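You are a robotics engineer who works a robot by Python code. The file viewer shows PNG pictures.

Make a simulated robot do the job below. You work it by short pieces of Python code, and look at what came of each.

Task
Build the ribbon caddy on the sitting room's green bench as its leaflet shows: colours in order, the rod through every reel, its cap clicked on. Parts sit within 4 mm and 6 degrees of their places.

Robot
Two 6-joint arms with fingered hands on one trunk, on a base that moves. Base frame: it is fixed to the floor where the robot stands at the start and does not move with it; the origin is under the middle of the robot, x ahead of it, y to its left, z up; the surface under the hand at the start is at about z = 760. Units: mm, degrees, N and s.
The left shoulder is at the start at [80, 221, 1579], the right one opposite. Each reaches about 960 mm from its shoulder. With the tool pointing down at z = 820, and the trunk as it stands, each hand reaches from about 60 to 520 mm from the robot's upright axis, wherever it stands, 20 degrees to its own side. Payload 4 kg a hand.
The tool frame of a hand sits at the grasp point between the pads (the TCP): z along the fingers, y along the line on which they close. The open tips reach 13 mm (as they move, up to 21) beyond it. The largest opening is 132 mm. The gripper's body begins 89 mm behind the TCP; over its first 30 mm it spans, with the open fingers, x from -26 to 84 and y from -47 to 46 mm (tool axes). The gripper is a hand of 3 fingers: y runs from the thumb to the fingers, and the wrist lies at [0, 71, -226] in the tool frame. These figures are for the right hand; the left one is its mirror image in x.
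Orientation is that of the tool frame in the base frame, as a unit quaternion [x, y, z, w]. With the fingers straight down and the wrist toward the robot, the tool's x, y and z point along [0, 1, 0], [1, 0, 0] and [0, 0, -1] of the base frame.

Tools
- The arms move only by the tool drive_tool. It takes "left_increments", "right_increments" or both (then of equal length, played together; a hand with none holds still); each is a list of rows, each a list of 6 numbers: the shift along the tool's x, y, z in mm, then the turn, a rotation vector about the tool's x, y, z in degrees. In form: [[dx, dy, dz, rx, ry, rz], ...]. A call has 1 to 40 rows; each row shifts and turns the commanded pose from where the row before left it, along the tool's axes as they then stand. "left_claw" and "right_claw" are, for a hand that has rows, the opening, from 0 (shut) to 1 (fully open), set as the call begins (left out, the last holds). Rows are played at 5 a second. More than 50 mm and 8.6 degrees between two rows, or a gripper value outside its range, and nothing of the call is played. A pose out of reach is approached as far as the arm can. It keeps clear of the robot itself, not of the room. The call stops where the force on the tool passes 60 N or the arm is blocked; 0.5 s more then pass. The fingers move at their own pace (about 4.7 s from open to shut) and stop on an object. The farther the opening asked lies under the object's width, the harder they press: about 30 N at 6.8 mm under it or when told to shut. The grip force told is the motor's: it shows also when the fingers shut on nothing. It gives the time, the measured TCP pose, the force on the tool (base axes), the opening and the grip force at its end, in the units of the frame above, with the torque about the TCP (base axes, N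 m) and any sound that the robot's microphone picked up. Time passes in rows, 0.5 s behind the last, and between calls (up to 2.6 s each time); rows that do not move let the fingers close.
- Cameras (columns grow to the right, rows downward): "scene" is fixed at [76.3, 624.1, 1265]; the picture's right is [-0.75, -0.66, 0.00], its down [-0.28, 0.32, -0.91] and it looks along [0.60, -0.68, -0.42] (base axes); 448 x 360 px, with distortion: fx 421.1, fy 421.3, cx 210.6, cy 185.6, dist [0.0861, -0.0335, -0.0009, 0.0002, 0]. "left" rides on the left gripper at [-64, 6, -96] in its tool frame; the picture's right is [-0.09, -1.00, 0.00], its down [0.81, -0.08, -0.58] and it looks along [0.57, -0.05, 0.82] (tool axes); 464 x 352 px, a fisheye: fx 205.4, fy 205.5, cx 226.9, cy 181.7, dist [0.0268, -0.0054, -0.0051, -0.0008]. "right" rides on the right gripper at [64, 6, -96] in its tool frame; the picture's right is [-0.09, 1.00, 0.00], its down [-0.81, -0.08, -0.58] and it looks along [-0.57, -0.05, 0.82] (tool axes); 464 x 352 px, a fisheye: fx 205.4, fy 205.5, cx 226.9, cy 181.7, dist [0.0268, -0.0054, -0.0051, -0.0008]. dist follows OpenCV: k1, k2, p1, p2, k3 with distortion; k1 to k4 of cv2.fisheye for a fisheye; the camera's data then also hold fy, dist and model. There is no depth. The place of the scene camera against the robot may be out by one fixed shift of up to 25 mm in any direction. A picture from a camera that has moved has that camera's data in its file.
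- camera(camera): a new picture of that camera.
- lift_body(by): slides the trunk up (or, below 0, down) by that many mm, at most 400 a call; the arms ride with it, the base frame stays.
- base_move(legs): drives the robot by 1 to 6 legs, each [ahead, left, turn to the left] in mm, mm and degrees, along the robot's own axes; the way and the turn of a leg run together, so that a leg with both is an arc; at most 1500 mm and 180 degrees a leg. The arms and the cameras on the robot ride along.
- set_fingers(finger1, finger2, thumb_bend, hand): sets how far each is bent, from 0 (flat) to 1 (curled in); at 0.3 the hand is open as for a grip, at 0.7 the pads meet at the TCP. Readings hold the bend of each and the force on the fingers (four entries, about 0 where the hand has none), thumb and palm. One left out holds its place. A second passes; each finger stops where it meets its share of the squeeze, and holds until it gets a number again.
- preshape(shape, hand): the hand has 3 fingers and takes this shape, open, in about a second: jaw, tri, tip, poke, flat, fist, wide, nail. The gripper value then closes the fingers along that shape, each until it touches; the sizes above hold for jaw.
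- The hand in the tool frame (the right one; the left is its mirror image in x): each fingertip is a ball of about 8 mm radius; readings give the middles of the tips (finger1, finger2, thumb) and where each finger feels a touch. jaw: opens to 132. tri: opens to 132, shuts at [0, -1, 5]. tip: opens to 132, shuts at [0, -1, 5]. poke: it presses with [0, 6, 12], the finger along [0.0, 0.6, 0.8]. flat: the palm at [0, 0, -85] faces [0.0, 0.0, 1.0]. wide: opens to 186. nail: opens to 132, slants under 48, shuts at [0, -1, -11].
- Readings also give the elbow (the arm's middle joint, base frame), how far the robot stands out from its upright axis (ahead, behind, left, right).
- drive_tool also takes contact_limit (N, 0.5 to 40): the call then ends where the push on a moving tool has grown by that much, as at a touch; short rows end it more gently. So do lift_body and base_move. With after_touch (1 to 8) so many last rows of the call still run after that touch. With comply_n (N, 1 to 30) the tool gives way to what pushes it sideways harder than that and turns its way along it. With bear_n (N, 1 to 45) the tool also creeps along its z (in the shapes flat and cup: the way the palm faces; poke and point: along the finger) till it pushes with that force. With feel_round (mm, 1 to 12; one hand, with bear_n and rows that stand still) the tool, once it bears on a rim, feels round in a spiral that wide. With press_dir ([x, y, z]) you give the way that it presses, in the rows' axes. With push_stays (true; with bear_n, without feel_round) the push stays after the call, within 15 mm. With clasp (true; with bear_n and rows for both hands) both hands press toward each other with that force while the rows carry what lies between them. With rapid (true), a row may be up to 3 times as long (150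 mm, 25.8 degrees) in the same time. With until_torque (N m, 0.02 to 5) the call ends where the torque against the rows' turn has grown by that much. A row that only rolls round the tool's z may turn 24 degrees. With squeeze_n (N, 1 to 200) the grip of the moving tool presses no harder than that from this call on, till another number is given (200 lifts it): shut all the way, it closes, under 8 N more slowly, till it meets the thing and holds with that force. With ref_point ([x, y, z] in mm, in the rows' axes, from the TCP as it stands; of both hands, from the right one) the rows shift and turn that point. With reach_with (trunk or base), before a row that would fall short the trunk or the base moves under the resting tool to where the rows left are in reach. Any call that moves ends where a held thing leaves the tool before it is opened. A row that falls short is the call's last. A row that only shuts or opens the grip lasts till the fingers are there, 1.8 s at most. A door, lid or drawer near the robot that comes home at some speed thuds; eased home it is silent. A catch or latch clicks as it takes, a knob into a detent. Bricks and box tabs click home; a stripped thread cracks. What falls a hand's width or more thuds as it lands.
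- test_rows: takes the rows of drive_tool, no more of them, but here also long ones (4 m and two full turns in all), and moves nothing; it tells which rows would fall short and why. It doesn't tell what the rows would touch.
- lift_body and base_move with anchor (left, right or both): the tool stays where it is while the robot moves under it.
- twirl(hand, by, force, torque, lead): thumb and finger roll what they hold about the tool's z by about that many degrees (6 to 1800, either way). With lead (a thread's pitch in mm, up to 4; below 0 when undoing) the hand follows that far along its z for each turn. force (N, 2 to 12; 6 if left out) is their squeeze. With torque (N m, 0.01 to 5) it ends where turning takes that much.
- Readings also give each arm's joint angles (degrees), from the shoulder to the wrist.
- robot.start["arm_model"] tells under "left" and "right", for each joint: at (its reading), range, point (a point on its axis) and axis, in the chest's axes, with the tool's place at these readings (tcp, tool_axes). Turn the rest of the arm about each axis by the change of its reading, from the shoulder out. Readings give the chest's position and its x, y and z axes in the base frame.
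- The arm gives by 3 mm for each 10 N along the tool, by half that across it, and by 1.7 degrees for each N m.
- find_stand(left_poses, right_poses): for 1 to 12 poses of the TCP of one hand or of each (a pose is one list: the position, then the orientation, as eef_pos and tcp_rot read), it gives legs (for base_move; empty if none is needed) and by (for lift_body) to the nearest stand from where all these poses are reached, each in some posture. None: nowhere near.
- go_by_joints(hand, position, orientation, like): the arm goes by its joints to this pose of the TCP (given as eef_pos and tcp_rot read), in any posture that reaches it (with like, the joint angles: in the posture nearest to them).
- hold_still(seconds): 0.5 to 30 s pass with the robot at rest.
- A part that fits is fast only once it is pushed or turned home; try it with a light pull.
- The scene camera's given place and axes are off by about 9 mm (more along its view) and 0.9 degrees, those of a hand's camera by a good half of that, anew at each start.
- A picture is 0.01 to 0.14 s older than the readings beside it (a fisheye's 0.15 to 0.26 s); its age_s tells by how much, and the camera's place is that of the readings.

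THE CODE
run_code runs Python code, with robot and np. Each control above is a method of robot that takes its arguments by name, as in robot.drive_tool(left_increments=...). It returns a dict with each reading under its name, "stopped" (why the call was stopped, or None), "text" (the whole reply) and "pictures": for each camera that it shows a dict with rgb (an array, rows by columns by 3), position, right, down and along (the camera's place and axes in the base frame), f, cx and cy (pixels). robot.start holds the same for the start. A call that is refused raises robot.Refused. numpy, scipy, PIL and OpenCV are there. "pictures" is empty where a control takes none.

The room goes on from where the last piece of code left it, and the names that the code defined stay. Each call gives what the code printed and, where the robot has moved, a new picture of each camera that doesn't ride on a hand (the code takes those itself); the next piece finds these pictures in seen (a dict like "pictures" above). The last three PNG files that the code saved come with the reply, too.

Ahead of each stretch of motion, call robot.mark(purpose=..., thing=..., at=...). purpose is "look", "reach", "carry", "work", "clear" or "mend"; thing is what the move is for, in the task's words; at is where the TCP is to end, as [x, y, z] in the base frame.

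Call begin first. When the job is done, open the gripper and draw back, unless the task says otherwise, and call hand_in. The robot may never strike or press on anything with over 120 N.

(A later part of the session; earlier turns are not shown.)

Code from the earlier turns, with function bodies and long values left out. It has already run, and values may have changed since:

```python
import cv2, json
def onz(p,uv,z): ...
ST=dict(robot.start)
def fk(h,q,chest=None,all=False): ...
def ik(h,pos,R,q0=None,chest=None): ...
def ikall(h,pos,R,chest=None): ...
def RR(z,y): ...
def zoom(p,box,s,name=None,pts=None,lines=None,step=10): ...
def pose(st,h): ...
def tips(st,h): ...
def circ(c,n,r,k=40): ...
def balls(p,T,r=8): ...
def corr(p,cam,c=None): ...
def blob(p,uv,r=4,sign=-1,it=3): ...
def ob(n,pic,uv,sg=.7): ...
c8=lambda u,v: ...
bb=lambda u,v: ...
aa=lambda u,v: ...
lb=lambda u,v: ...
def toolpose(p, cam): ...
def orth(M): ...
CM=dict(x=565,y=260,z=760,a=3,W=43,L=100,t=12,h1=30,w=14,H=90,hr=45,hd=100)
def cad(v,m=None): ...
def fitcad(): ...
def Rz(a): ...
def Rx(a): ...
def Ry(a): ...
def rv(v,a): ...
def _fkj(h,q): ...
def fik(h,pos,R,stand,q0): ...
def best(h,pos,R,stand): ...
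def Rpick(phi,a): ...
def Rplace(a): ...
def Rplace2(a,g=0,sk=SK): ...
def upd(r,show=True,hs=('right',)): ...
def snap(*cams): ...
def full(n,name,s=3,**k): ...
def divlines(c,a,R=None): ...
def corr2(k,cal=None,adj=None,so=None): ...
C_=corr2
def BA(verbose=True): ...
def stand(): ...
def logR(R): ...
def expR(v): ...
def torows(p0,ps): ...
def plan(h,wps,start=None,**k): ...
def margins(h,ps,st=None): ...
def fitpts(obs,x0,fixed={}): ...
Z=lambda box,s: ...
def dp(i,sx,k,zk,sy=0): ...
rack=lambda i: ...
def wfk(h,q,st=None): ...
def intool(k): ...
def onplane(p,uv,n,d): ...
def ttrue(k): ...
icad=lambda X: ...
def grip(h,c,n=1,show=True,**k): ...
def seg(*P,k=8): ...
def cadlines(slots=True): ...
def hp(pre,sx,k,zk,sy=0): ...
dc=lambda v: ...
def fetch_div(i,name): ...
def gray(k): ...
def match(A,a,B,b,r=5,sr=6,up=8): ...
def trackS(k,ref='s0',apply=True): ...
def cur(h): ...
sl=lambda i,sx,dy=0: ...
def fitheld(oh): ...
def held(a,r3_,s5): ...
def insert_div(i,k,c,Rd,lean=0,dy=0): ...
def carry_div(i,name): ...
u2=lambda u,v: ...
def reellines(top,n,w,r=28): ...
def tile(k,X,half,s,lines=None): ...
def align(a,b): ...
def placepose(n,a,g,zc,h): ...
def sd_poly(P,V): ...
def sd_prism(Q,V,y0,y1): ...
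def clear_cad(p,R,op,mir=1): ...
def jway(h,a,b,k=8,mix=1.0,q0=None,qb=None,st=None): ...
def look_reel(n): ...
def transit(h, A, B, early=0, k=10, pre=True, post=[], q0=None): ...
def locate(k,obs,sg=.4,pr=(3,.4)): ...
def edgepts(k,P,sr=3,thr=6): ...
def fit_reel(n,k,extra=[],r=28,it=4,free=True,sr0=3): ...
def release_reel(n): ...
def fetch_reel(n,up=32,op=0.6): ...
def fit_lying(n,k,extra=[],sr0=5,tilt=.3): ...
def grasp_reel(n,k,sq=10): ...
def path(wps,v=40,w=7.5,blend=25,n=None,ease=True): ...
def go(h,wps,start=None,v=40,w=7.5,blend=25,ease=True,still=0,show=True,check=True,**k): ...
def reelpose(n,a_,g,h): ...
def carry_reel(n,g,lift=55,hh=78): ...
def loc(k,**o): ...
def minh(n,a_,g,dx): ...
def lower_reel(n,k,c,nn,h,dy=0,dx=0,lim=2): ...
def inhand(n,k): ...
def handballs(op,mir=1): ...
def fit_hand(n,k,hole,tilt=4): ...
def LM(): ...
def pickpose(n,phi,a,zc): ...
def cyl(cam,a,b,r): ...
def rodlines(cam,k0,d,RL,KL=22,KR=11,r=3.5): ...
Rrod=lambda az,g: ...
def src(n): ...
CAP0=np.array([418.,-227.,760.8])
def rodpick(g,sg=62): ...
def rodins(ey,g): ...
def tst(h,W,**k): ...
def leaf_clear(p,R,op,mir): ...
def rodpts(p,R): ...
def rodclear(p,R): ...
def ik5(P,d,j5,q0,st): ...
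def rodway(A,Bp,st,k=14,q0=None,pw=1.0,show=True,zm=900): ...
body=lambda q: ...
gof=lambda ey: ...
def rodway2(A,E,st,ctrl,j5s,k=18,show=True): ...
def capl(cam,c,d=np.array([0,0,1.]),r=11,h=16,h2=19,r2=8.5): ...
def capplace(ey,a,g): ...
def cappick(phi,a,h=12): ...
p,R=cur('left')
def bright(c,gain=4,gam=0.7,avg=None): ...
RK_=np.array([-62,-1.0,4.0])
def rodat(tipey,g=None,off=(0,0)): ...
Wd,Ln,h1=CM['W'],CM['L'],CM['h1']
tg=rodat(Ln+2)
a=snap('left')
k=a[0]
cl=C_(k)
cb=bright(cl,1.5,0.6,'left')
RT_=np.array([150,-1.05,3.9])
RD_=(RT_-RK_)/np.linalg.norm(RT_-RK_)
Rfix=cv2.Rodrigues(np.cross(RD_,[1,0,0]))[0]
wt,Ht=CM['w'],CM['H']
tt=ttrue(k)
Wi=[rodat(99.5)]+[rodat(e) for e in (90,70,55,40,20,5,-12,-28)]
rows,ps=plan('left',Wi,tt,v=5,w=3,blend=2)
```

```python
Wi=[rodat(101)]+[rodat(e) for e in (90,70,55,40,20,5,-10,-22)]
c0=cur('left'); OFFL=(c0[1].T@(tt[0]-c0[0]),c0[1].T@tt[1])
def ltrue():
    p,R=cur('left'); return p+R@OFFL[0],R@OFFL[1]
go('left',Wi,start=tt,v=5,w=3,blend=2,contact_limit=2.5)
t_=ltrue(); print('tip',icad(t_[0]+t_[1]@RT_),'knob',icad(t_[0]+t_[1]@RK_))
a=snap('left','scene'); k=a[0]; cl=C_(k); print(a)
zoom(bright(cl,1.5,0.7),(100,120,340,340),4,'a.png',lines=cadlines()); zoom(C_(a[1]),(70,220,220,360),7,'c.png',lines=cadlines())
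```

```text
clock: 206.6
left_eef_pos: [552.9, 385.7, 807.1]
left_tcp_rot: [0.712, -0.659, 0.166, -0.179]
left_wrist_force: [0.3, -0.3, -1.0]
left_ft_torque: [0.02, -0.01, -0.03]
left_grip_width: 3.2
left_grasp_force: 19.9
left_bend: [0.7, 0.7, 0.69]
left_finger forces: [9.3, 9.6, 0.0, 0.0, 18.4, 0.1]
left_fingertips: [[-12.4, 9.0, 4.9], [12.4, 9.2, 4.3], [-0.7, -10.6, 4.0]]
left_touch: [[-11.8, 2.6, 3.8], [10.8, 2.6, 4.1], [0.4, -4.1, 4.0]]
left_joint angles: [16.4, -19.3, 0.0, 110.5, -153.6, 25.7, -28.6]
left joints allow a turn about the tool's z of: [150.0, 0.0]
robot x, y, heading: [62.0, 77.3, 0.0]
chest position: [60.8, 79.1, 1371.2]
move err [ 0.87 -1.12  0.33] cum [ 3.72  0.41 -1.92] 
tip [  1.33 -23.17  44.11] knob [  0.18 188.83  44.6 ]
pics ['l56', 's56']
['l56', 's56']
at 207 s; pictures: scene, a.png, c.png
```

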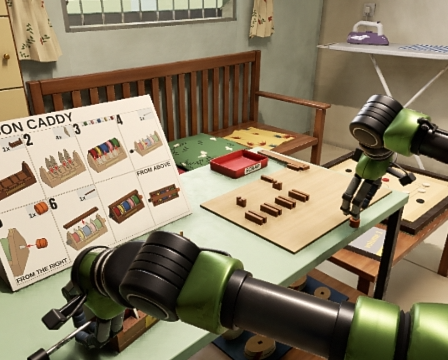

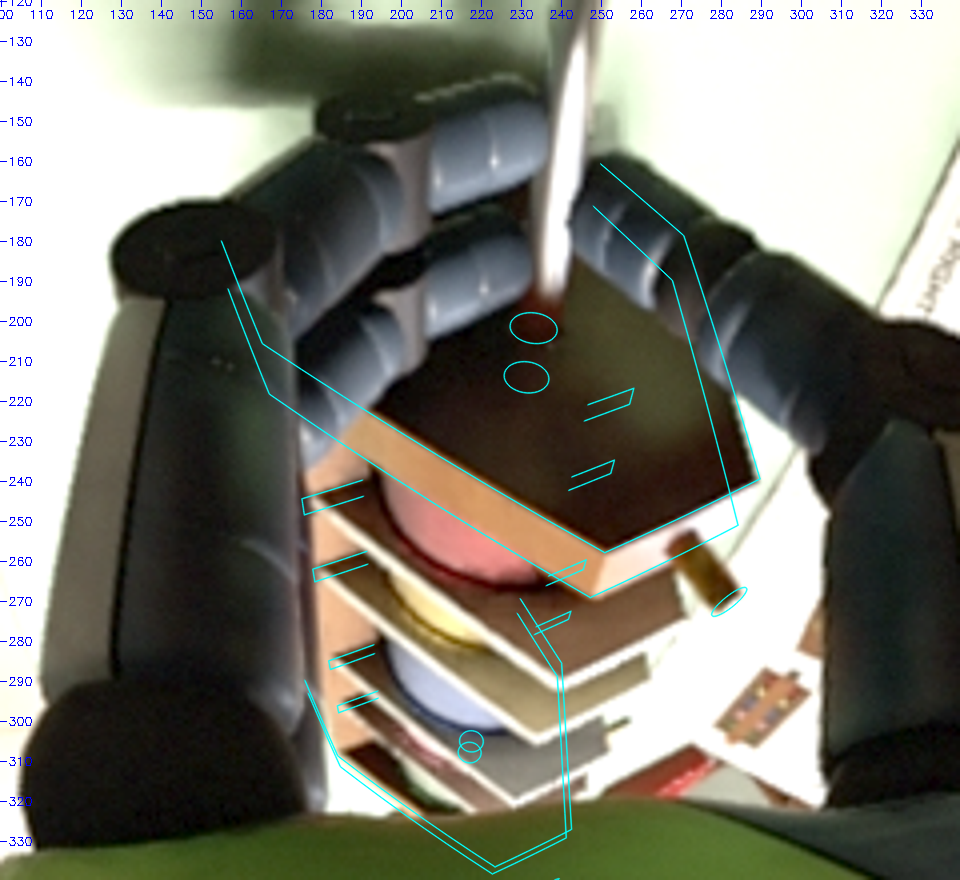

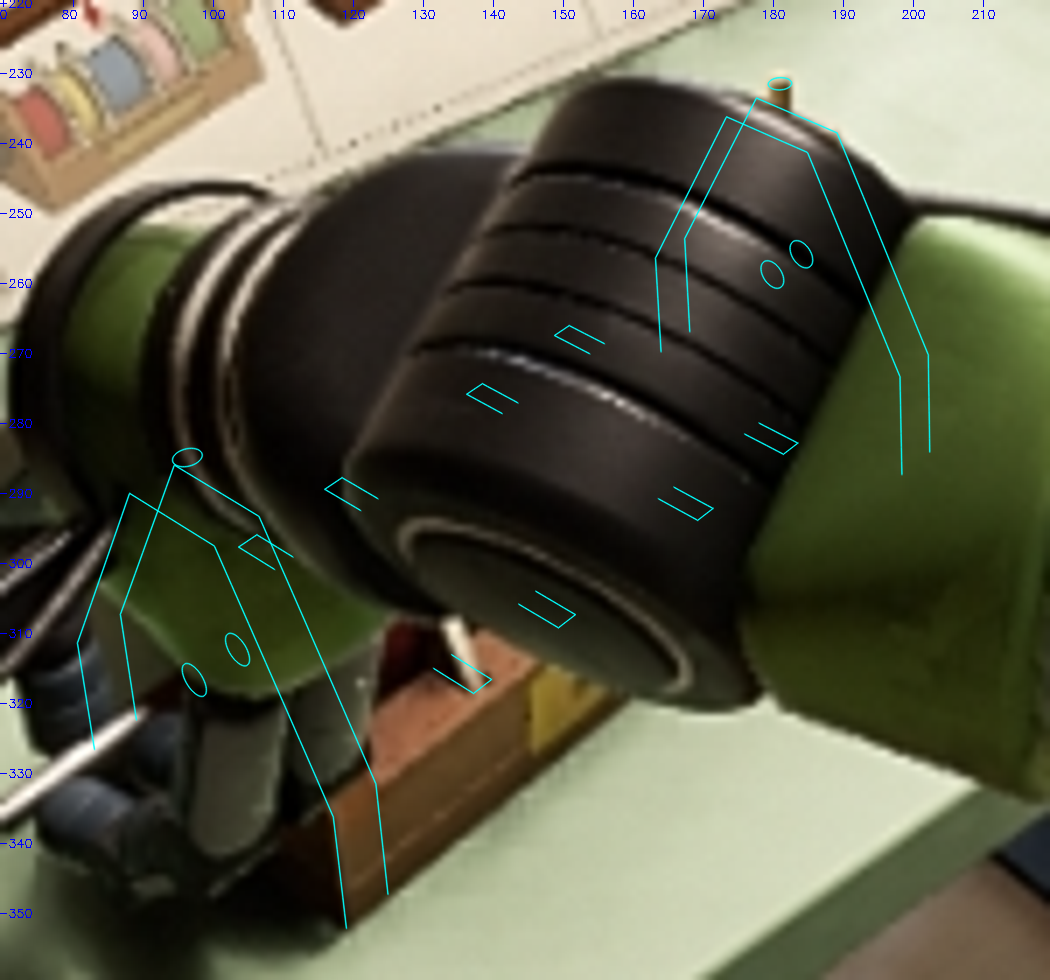

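```python
FT=np.array([12.0,24.5,4.8])
def pushat(knobend,g=None,ft=None):
    ft=FT if ft is None else ft
    g=float(np.interp(knobend+20,[135,160,200,250],[33,29,25,24])) if g is None else g
    R=Rrod(CM['a'],g); return cad([0,knobend+8,CM['hr']])-R@ft,R
def shaftat(ey,g):
    R=Rrod(CM['a'],g); return cad([0,ey,CM['hr']])-R@[0,-.5,4],R
Wb=[shaftat(160,24.5),shaftat(195,22),shaftat(238,22),pushat(219)]
q=np.array(ST['left_joint angles'])
for w_ in Wb+[pushat(e) for e in (190,160,140,119)]:
    q,m=fik('left',*w_,stand(),q); print(icad(w_[0]).round(),q.round(),round(m),body(q))
rows,ps=plan('left',Wb,ltrue(),v=18,w=4,blend=6); rows=[[0]*6]+rows
t=robot.test_rows(left_increments=rows)['text']; print(len(rows),t); assert 'fall short' not in t
print([icad(a_+b_@FT).round().tolist() for a_,b_ in ps])
robot.mark(purpose='reach',thing='rod',at=Wb[-1][0].tolist())
r=upd(robot.drive_tool(left_increments=rows,left_claw=0.25),True,hs=('left',))
a=snap('left','scene'); k=a[0]; cl=C_(k); print(a); cs=C_(a[1])
zoom(bright(cl,1.5,0.7),(110,120,330,340),4,'a.png',lines=cadlines()+rodlines(cl,cad([0,187,44.2]),dc([0,-1,0]),88,20)); zoom(cs,(0,220,220,360),5,'c.png',lines=cadlines())
```

```text
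[ -2. 160.  48.] [  23.  -16.    0.  109. -149.   35.  -35.] 15 0.107
[ -2. 195.  48.] [  29.  -12.    0.  108. -146.   41.  -40.] 18 0.105
[ -2. 238.  48.] [  36.   -9.    0.  105. -139.   46.  -47.] 25 0.096
[ 20. 239.  59.] [  35.   -7.    0.  104. -139.   44.  -47.] 25 0.073
[ 20. 210.  59.] [  31.  -10.    0.  106. -142.   41.  -43.] 22 0.085
[ 20. 180.  60.] [  26.  -13.    0.  107. -144.   35.  -40.] 20 0.095
[ 19. 160.  60.] [  23.  -14.    0.  108. -145.   31.  -38.] 19 0.097
[ 18. 139.  61.] [  19.  -17.    0.  109. -144.   25.  -39.] 20 0.096
11 every row is in reach
left fingertips at the last pose, as now bent (base frame): [[560.0, 510.0, 810.0], [562.0, 486.0, 810.0], [578.0, 499.0, 819.0]]
[[-22.0, 121.0, 32.0], [-22.0, 134.0, 32.0], [-22.0, 150.0, 33.0], [-23.0, 166.0, 34.0], [-23.0, 183.0, 34.0], [-23.0, 199.0, 34.0], [-23.0, 216.0, 34.0], [-17.0, 226.0, 37.0], [-6.0, 227.0, 42.0], [0.0, 227.0, 44.0]]
clock: 210.3
left_eef_pos: [568.7, 500.3, 816.6]
left_tcp_rot: [0.715, -0.667, 0.144, -0.153]
left_wrist_force: [0.3, 1.4, -0.5]
left_ft_torque: [-0.03, -0.02, -0.02]
left_grip_width: 32.9
left_grasp_force: 0.1
left_bend: [0.6, 0.6, 0.6]
left_finger forces: [0.0, 0.0, 0.0, 0.0, 0.2, 0.1]
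left_fingertips: [[-12.4, 24.0, 4.6], [12.1, 25.3, 5.2], [-0.5, -25.7, 4.2]]
left_joint angles: [34.9, -7.9, 0.0, 104.2, -138.0, 43.8, -47.4]
left joints allow a turn about the tool's z of: [120.0, -20.0]
robot x, y, heading: [62.0, 77.3, 0.0]
chest position: [61.1, 79.4, 1371.2]
pics ['l57', 's57']
['l57', 's57']
at 210 s; pictures: scene, a.png, c.png
```

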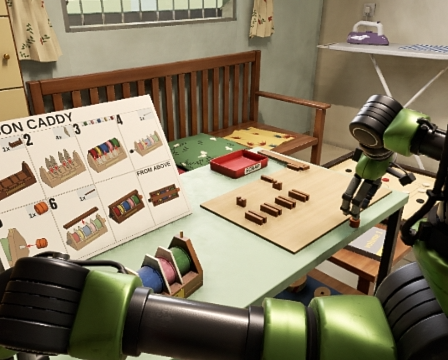

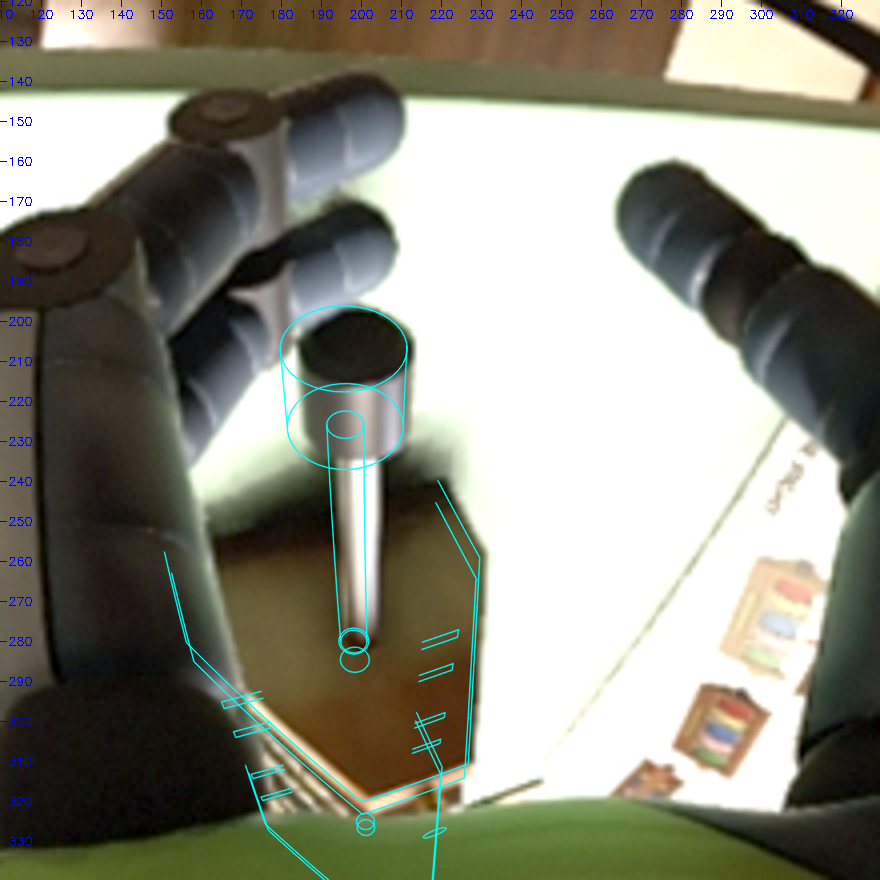

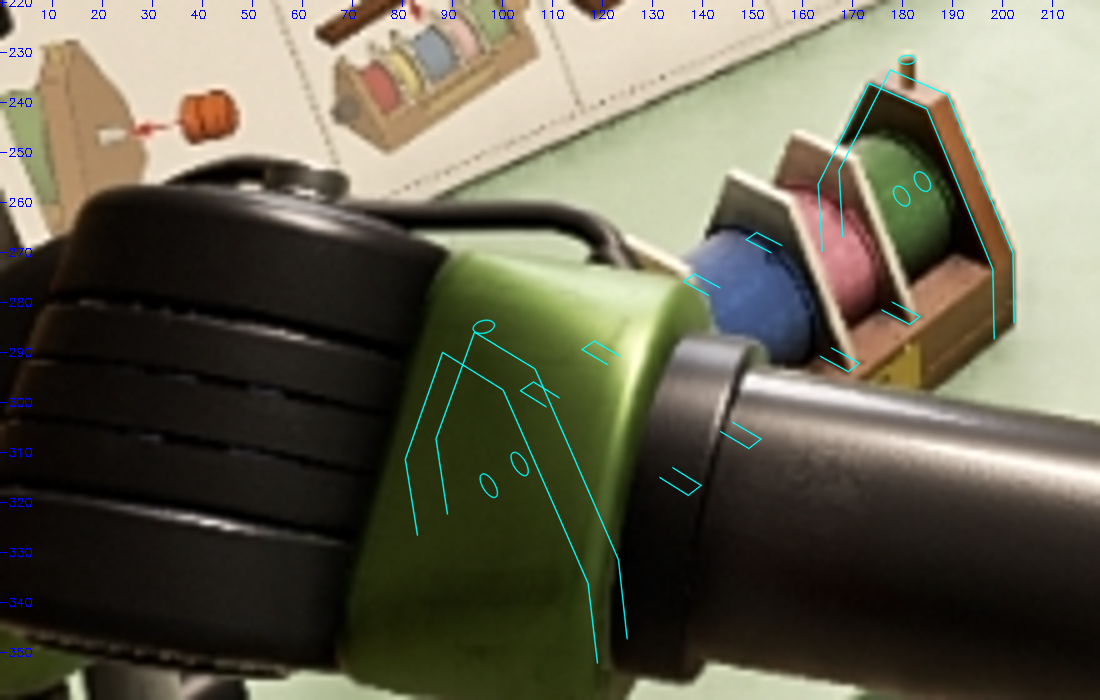

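```python
FT=np.array([12.1,25.3,5.0])
locate(k,[((199.8,279),cad([0,Ln,CM['hr']])),((231.5,258),cad([Wd,Ln,h1])),((220.7,239.5),cad([Wd,Ln,0])),((227.7,310.5),cad([wt,Ln,Ht])),((202,319),cad([-wt,Ln,Ht])),((198.7,205.3),cad([0,209.5,CM['hr']-.7]))])
tt=ttrue(k); print('finger',icad(tt[0]+tt[1]@FT),'prev est',icad(ltrue()[0]+ltrue()[1]@FT))
c0=cur('left'); OFFL=(c0[1].T@(tt[0]-c0[0]),c0[1].T@tt[1])
Wp=[pushat(e) for e in (213,190,160,140,120.5)]
robot.mark(purpose='work',thing='rod',at=Wp[-1][0].tolist())
go('left',Wp,start=tt,v=5,w=3,blend=2,contact_limit=2.5)
t_=ltrue(); print('finger',icad(t_[0]+t_[1]@FT))
a=snap('left','scene','right'); k=a[0]; cl=C_(k); print(a)
zoom(bright(cl,1.5,0.7),(100,120,340,340),4,'a.png',lines=cadlines()); zoom(C_(a[1]),(70,220,220,360),7,'c.png',lines=cadlines())
```

```text
adj [-1.77 -3.57 -1.91 -0.65 -0.19 -0.38] res [ 0.2  0.3 -0.4  0.8  0.  -0.1  0.4 -0.7 -0.1  0.1 -0.1 -0.2]
finger [ -0.91 227.    40.22] prev est [  0.79 228.27  42.32]
clock: 215.5
left_eef_pos: [573.1, 403.1, 823.6]
left_tcp_rot: [0.704, -0.655, 0.183, -0.205]
left_wrist_force: [-1.0, 1.0, 0.2]
left_ft_torque: [-0.01, 0.05, -0.02]
left_grip_width: 33.3
left_grasp_force: 0.1
left_bend: [0.6, 0.6, 0.6]
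left_finger forces: [0.1, 0.8, 0.1, 0.0, 0.0, 0.0]
left_fingertips: [[-12.4, 24.0, 4.6], [12.1, 25.3, 5.2], [-0.5, -25.7, 4.2]]
left_touch: [-, [19.0, 27.4, 2.6], -]
left_joint angles: [19.0, -17.1, 0.0, 109.7, -145.9, 25.1, -36.7]
left joints allow a turn about the tool's z of: [150.0, 0.0]
robot x, y, heading: [62.0, 77.3, 0.0]
chest position: [62.1, 79.4, 1370.7]
stopped in row 22 (left hand): the force on the tool changed by as much as was asked; the commanded pose now lies on the row's line, as far along as the tool got
move err [-1.09  0.87 -0.16] cum [0. 0. 0.] STOP
finger [ -1.09 129.49  43.98]
pics ['l58', 's58', 'r58']
['l58', 's58', 'r58']
at 216 s; pictures: scene, a.png, c.png
```

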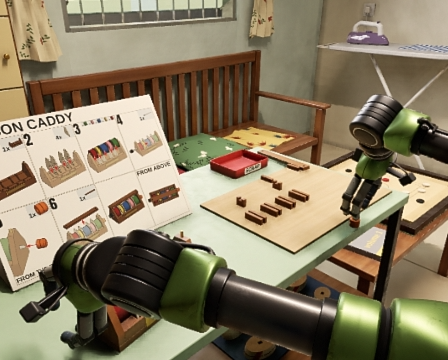

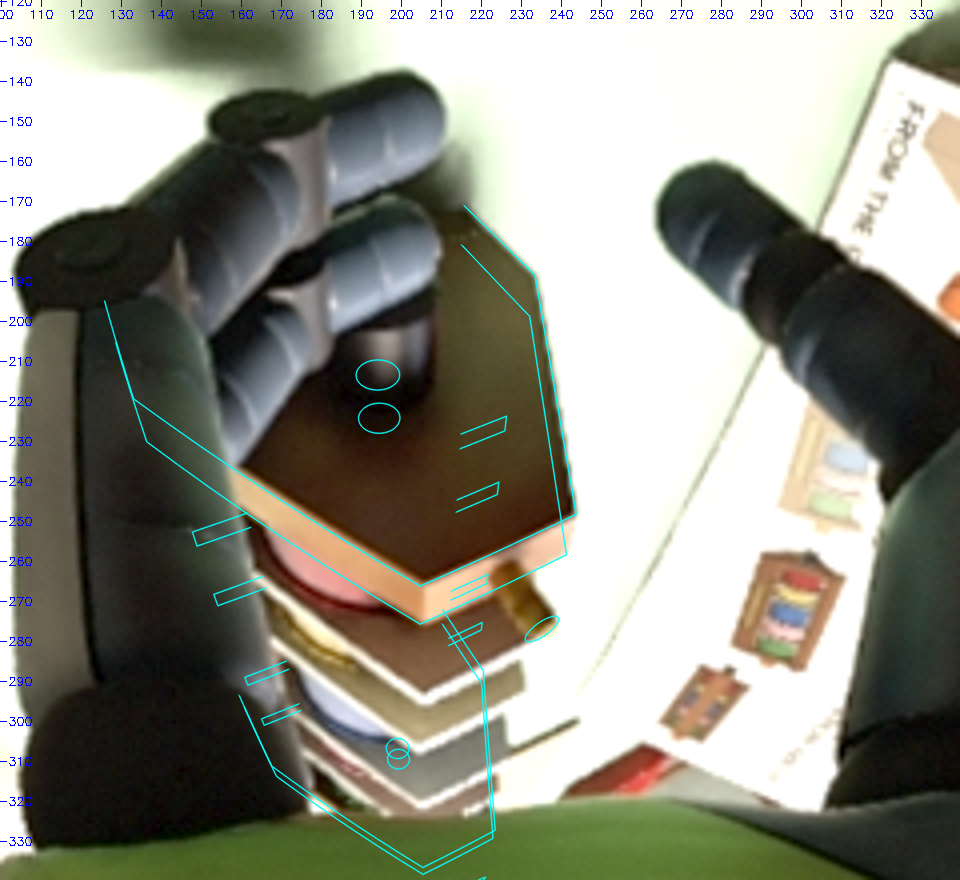

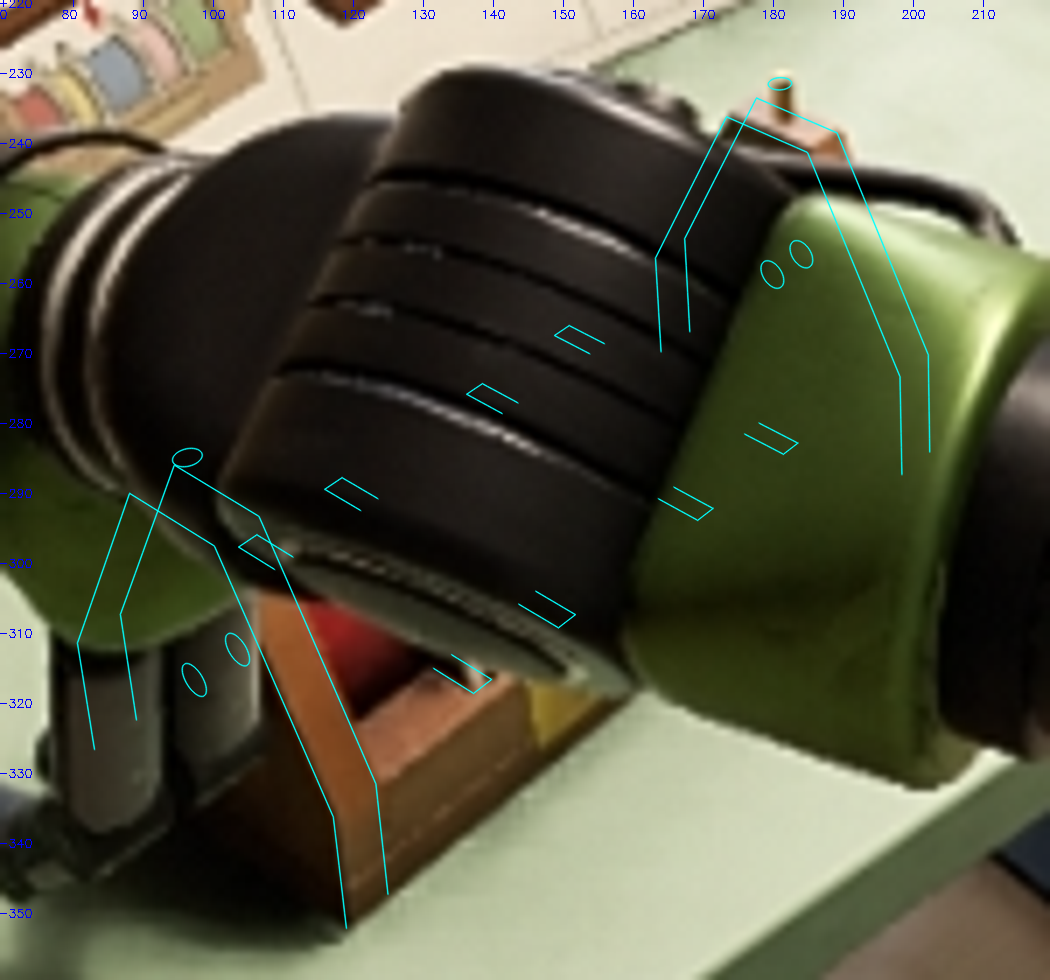

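```python
k='r58'; cr=C_(k); tt=ttrue(k); print(ST['right_fingertips'],ST['right_grip_width'],cur('right')[0],tt[0])
T=np.array(ST['right_fingertips'])@tt[1].T+tt[0]
zoom(cr,(160,105,300,215),8,'a.png',lines=capl(cr,CAP0)+balls(cr,T))
cs=C_('s58'); zoom(cs,(330,185,380,240),16,'c.png',lines=capl(cs,CAP0)+balls(cs,T))
```

```text
[[12.0, 26.8, 5.0], [-12.1, 28.6, 4.4], [-0.2, -27.8, 4.6]] 40.3 [ 415.69 -228.07  805.32] [ 415.78 -229.13  804.64]
at 216 s; pictures: a.png, c.png
```

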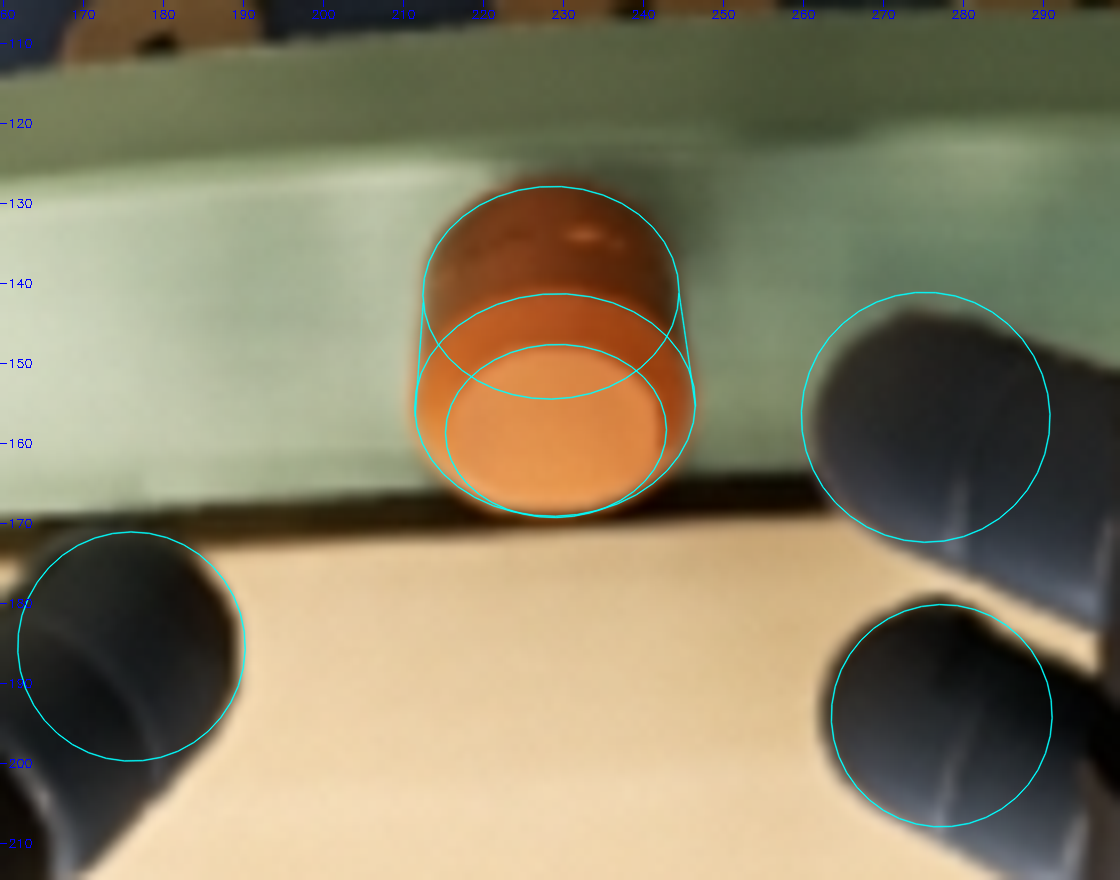

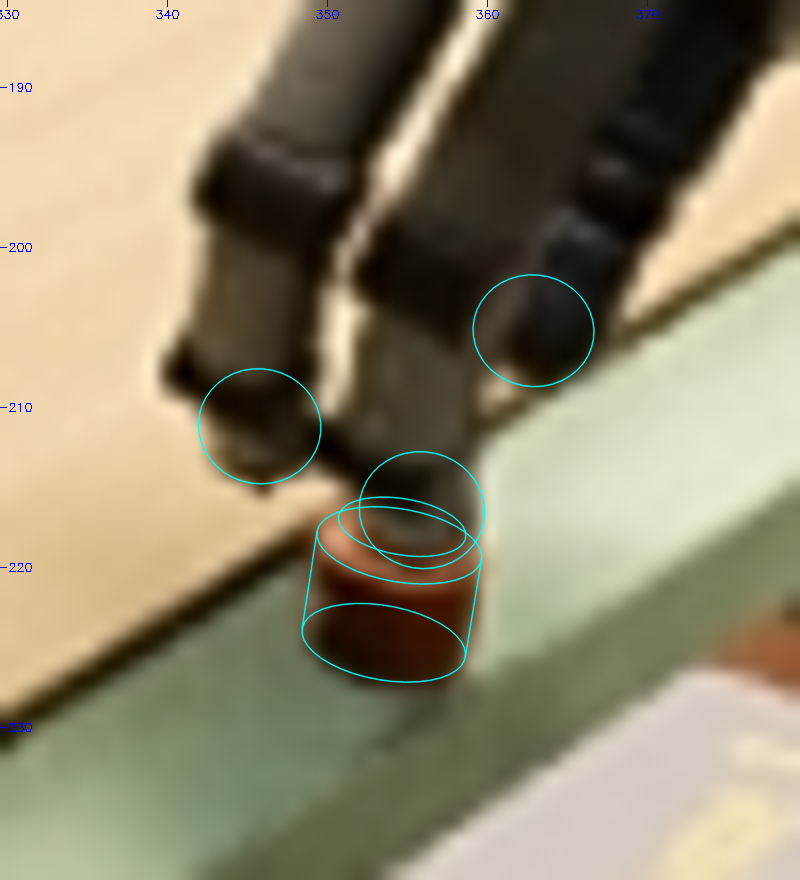

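```python
print(onz(cr,(230,166),760.8),onz(cr,(262,163.5),760.8))
CAP0=np.array([417.7,-227.3,760.8])
cp,cR=cappick(-3,80,12.3)
robot.mark(purpose='reach',thing='cap',at=cp.tolist())
go('right',[(cp,cR)],start=tt,v=8,contact_limit=2,show=False,right_claw=0.26); print(ST['stopped'],cur('right')[0]-cp,ST['right_wrist_force'],ST['right_finger forces'],ST['left_finger forces'])
a=snap('right','scene'); k=a[0]; cr=C_(k); tt=ttrue(k); T=np.array(ST['right_fingertips'])@tt[1].T+tt[0]; print(T)
zoom(cr,(165,125,305,225),8,'a.png',lines=capl(cr,CAP0)+balls(cr,T))
cs=C_(a[1]); zoom(cs,(330,185,380,240),16,'c.png',lines=capl(cs,CAP0)+balls(cs,T))
```

```text
[ 439.99 -228.91  760.8 ] [ 441.21 -204.64  760.8 ]
move err [ 0.19 -0.09 -0.51] cum [-9.68 -1.29 -7.59] 
None [0.1  0.97 0.18] [0.6, 0.2, -0.6] [0.0, 0.0, 0.0, 0.1, 0.0, 0.0] [0.0, 0.5, 0.0, 0.1, 0.1, 0.1]
pics ['r59', 's59']
[[ 407.1  -203.42  769.71]
 [ 430.01 -204.97  773.7 ]
 [ 415.29 -254.25  772.07]]
at 217 s; pictures: scene, a.png, c.png
```

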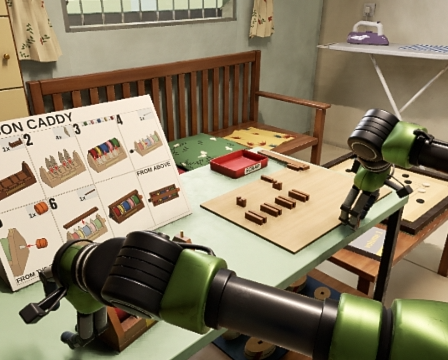

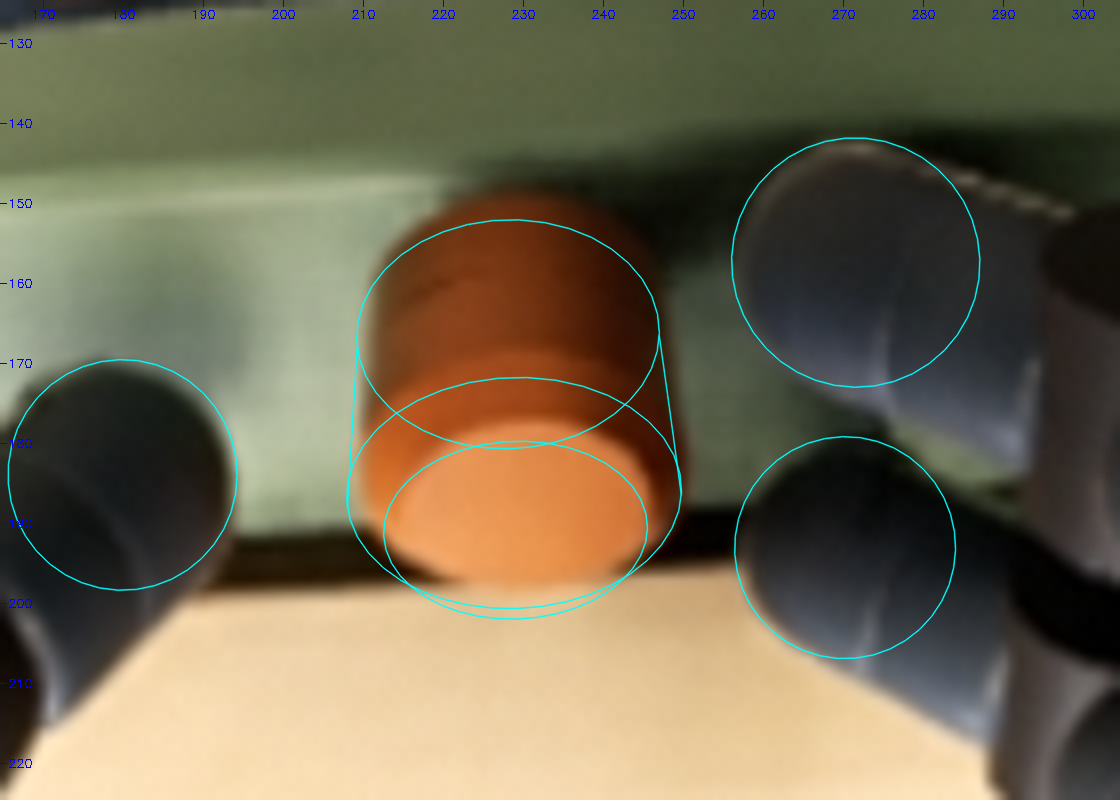

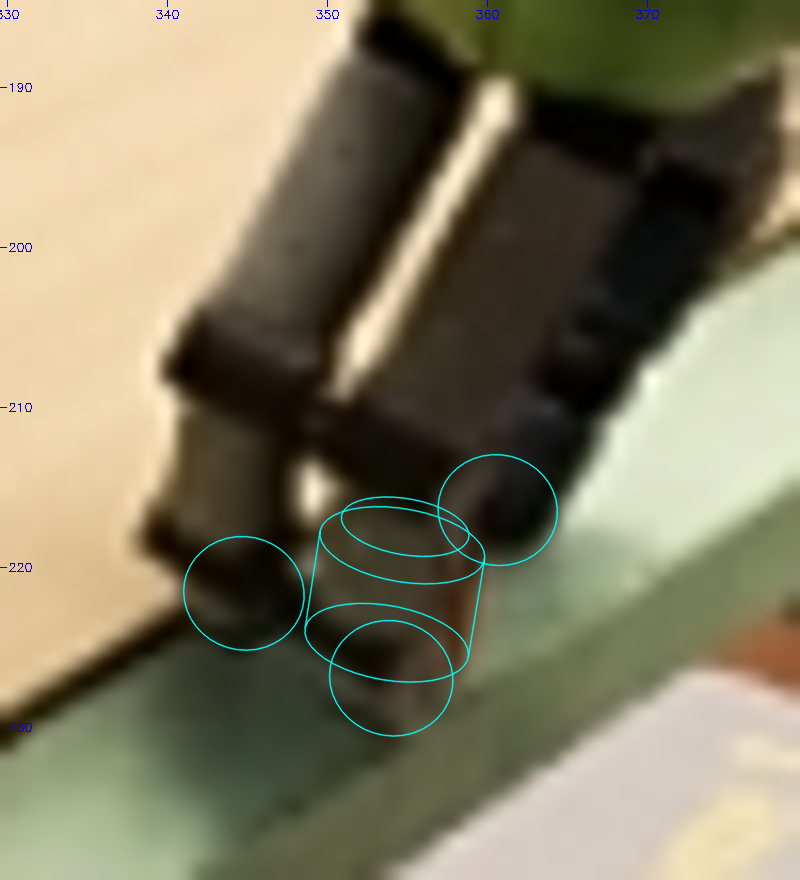

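```python
p,R=cur('right'); d=R.T@np.array([-0.7,0.2,-1.2])
upd(robot.drive_tool(right_increments=[list(d)+[0,0,0]]+[[0]*6]*5,right_claw=0.0,squeeze_n=25))
a=snap('right','scene'); k=a[0]; cr=C_(k); tt=ttrue(k); T=np.array(ST['right_fingertips'])@tt[1].T+tt[0]; print(T)
zoom(cr,(165,125,305,225),8,'a.png',lines=capl(cr,CAP0))
cs=C_(a[1]); zoom(cs,(330,185,380,240),16,'c.png',lines=capl(cs,CAP0))
```

```text
clock: 219.1
right_eef_pos: [416.4, -227.9, 776.6]
right_tcp_rot: [0.028, 0.996, -0.001, 0.09]
right_wrist_force: [-1.6, 0.7, 0.1]
right_mean force: [-0.21, 0.43, 1.88]
right_ft_torque: [0.03, 0.03, -0.04]
right_grip_width: 12.7
right_grasp_force: 21.4
right_bend: [0.67, 0.67, 0.65]
right_finger forces: [9.1, 11.6, 0.0, 0.1, 20.7, 0.0]
right_fingertips: [[11.6, 13.1, 4.7], [-11.5, 12.7, 6.2], [-0.2, -14.3, 3.0]]
right_touch: [[8.5, 9.9, 4.9], [-7.7, 9.2, 4.9], [-0.2, -8.7, 2.6]]
right_joint angles: [3.5, -21.8, 0.0, 116.6, -40.0, -85.6, -86.6]
right joints allow a turn about the tool's z of: [50.0, -50.0]
robot x, y, heading: [62.0, 77.3, 0.0]
chest position: [62.1, 79.6, 1370.7]
pics ['r60', 's60']
[[ 407.73 -215.73  769.96]
 [ 430.68 -217.36  772.56]
 [ 417.57 -243.7   773.63]]
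at 219 s; pictures: scene, a.png, c.png
```

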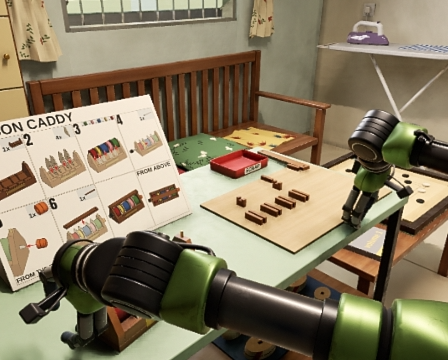

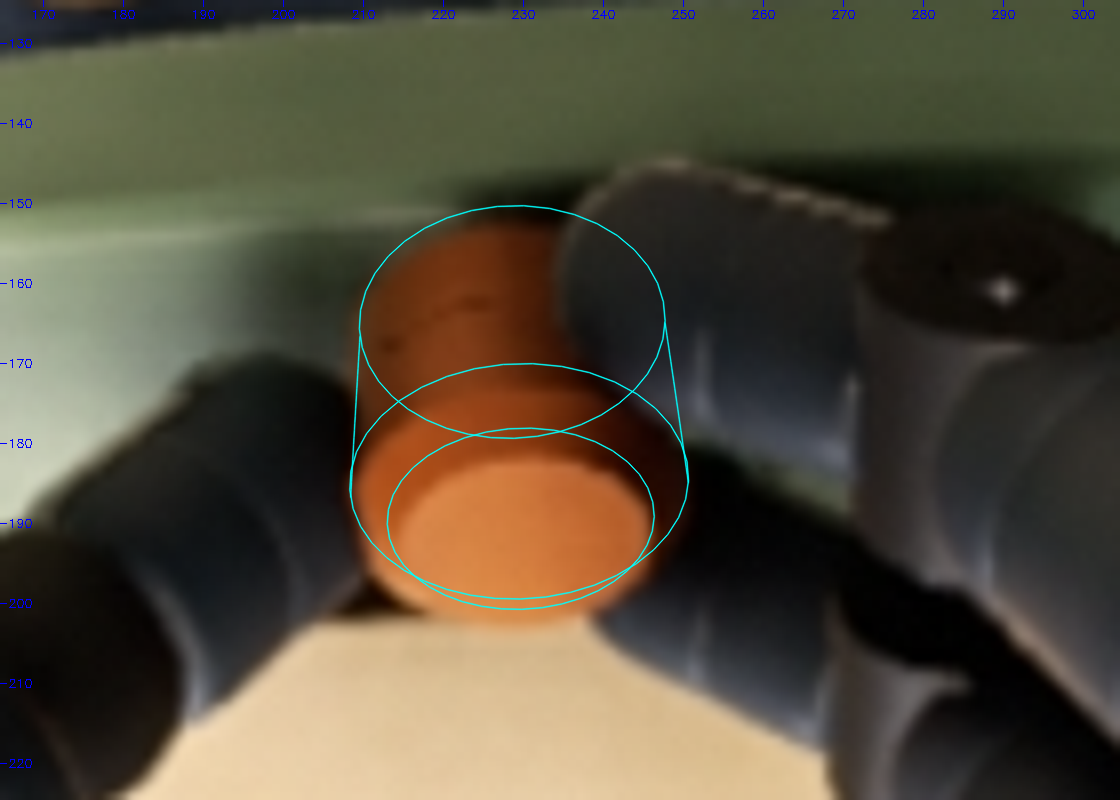

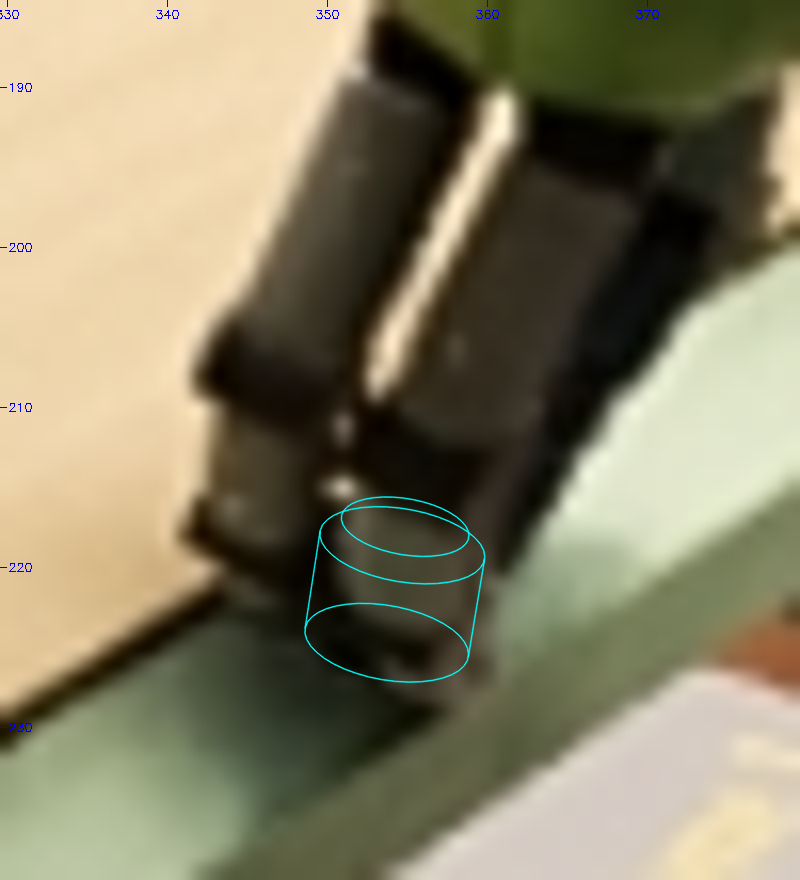

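```python
ct=intool('r60'); CD_=cR.T@[0,0,-1.]; CC_=np.array([0.1,2.2,4.1]); CM_=CC_+12*CD_
zoom(ct,(185,135,275,215),10,'b.png',lines=capl(ct,CM_,-CD_,r2=8))
def capat(ey,g=28,off=(0,0)):
    R=Rplace2(80,g,0); R=cv2.Rodrigues(np.cross(R@CD_,dc([0,1,0])))[0]@R
    return cad([off[0],ey,CM['hr']+off[1]])-R@CM_,R
p,R=cur('right'); A=(p+[4,0,50],R); E=capat(-126); B=(E[0]+dc([0,-40,22]),E[1])
W,ps=transit('right',A,B,-1,post=[E])
Bs=np.array(handballs(13,1))
print([(round((( Bs[:,:3]@R_.T+pp)[:,2]-Bs[:,3]).min()),clear_cad(pp,R_,13)[0]) for pp,R_ in ps]); print(tst('right',W,w=8.3,v=45,blend=20)); print([pp.round().tolist() for pp,_ in ps])
```

```text
bump 16 rows 20 margin 2
[(778, 17.6), (807, 46.3), (812, 50.9), (810, 49.1), (808, 47.5), (807, 46.0), (806, 44.8), (804, 43.1), (801, 40.7), (800, 39.1), (799, 38.2), (799, 38.1), (799, 38.6), (799, 38.6), (800, 39.2), (800, 39.0), (788, 26.8), (782, 21.5), (780, 19.3), (779, 18.6)]
('every row is in reach', ([27, 23, 22, 21, 19, 18, 15, 12, 9, 7, 5, 3, 2, 2, 2, 3, 7, 9, 10, 10], array([  -5.,   28.,    0.,   36.,   52., -105.,  -56.])))
[[418.0, -229.0, 793.0], [422.0, -226.0, 822.0], [433.0, -204.0, 827.0], [446.0, -179.0, 827.0], [459.0, -153.0, 827.0], [472.0, -127.0, 827.0], [484.0, -101.0, 827.0], [497.0, -77.0, 827.0], [508.0, -53.0, 827.0], [519.0, -32.0, 827.0], [530.0, -11.0, 827.0], [539.0, 8.0, 827.0], [548.0, 27.0, 827.0], [557.0, 45.0, 827.0], [566.0, 62.0, 826.0], [574.0, 81.0, 825.0], [574.0, 107.0, 813.0], [573.0, 116.0, 807.0], [573.0, 120.0, 805.0], [573.0, 121.0, 804.0]]
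at 219 s; pictures: scene, b.png
```

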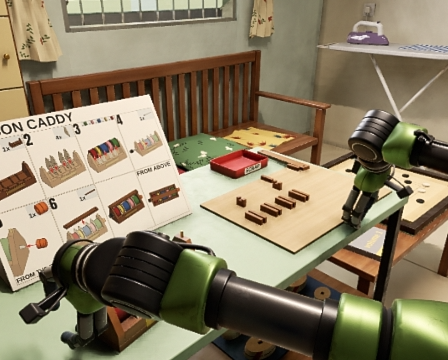

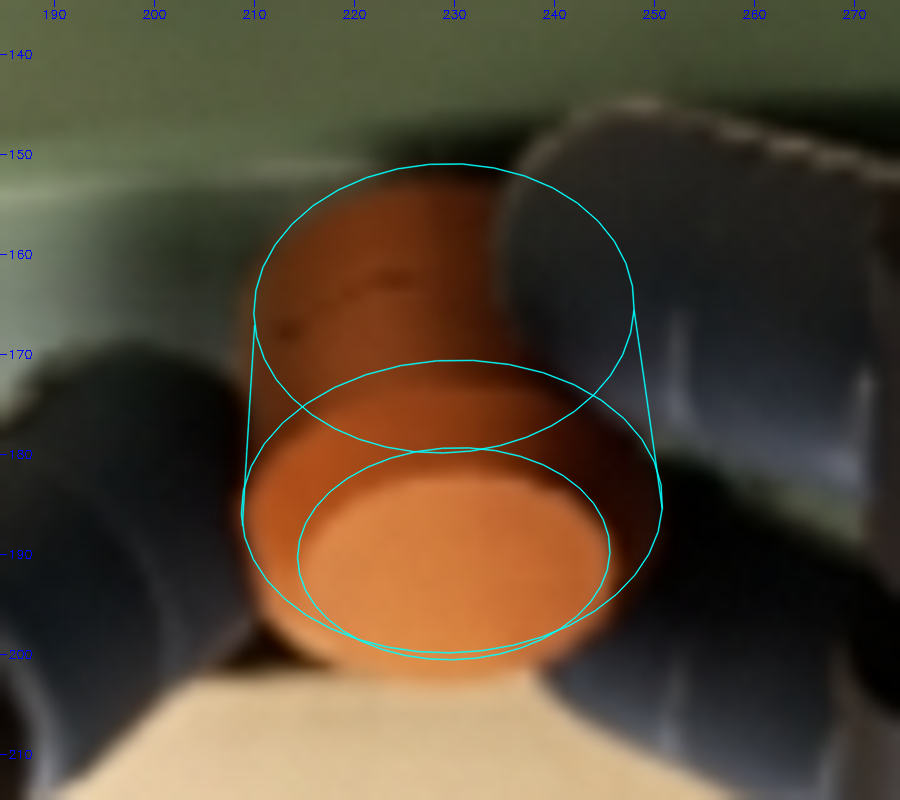

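```python
CM_=CC_+10.5*CD_
E=capat(-127,30); B=(E[0]+dc([0,-40,24]),capat(-126,38)[1])
W,ps=transit('right',A,B,-1,post=[E])
print([round((( Bs[:,:3]@R_.T+pp)[:,2]-Bs[:,3]).min()) for pp,R_ in ps])
robot.mark(purpose='carry',thing='cap',at=E[0].tolist())
go('right',W,w=8.3,v=45,blend=20); print(ST['left_finger forces'])
a=snap('right','scene','left'); k=a[0]; cr=C_(k); tt=ttrue(k); print(a,icad(tt[0]+tt[1]@CM_))
zoom(cr,(150,70,310,230),6,'a.png',lines=cadlines()+capl(cr,tt[0]+tt[1]@CM_,-tt[1]@CD_,r2=8)); zoom(bright(cr,1.3,.8),(195,115,265,210),10,'b.png')
zoom(C_(a[1]),(160,190,280,300),8,'c.png',lines=cadlines())
```

```text
bump 8 rows 19 margin 4
[778, 807, 812, 810, 808, 807, 806, 805, 802, 801, 800, 799, 797, 796, 795, 784, 780, 778, 778]
clock: 223.3
right_eef_pos: [572.7, 122.5, 801.3]
right_tcp_rot: [0.381, 0.657, 0.567, -0.318]
right_wrist_force: [0.3, 0.2, -0.6]
right_ft_torque: [-0.05, -0.02, 0.03]
right_grip_width: 12.8
right_grasp_force: 24.8
right_bend: [0.67, 0.67, 0.65]
right_finger forces: [11.0, 13.2, 0.0, 0.1, 23.6, 0.1]
right_fingertips: [[11.6, 13.1, 4.7], [-11.5, 12.7, 6.2], [-0.2, -14.3, 3.0]]
right_touch: [[7.8, 9.0, 4.6], [-8.1, 8.5, 4.2], [0.1, -9.8, 3.1]]
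right_joint angles: [-5.2, 25.2, 0.0, 41.0, 52.0, -104.9, -55.2]
right joints allow a turn about the tool's z of: [20.0, -130.0]
robot x, y, heading: [62.0, 77.3, 0.0]
chest position: [62.9, 79.5, 1370.1]
move err [ 0.6   0.16 -2.53] cum [ -9.07  -1.13 -10.12] 
[0.1, 0.4, 0.0, 0.1, 0.1, 0.0]
pics ['r61', 's61', 'l61']
['r61', 's61', 'l61'] [   1.18 -127.27   42.22]
at 223 s; pictures: scene, a.png, b.png, c.png
```

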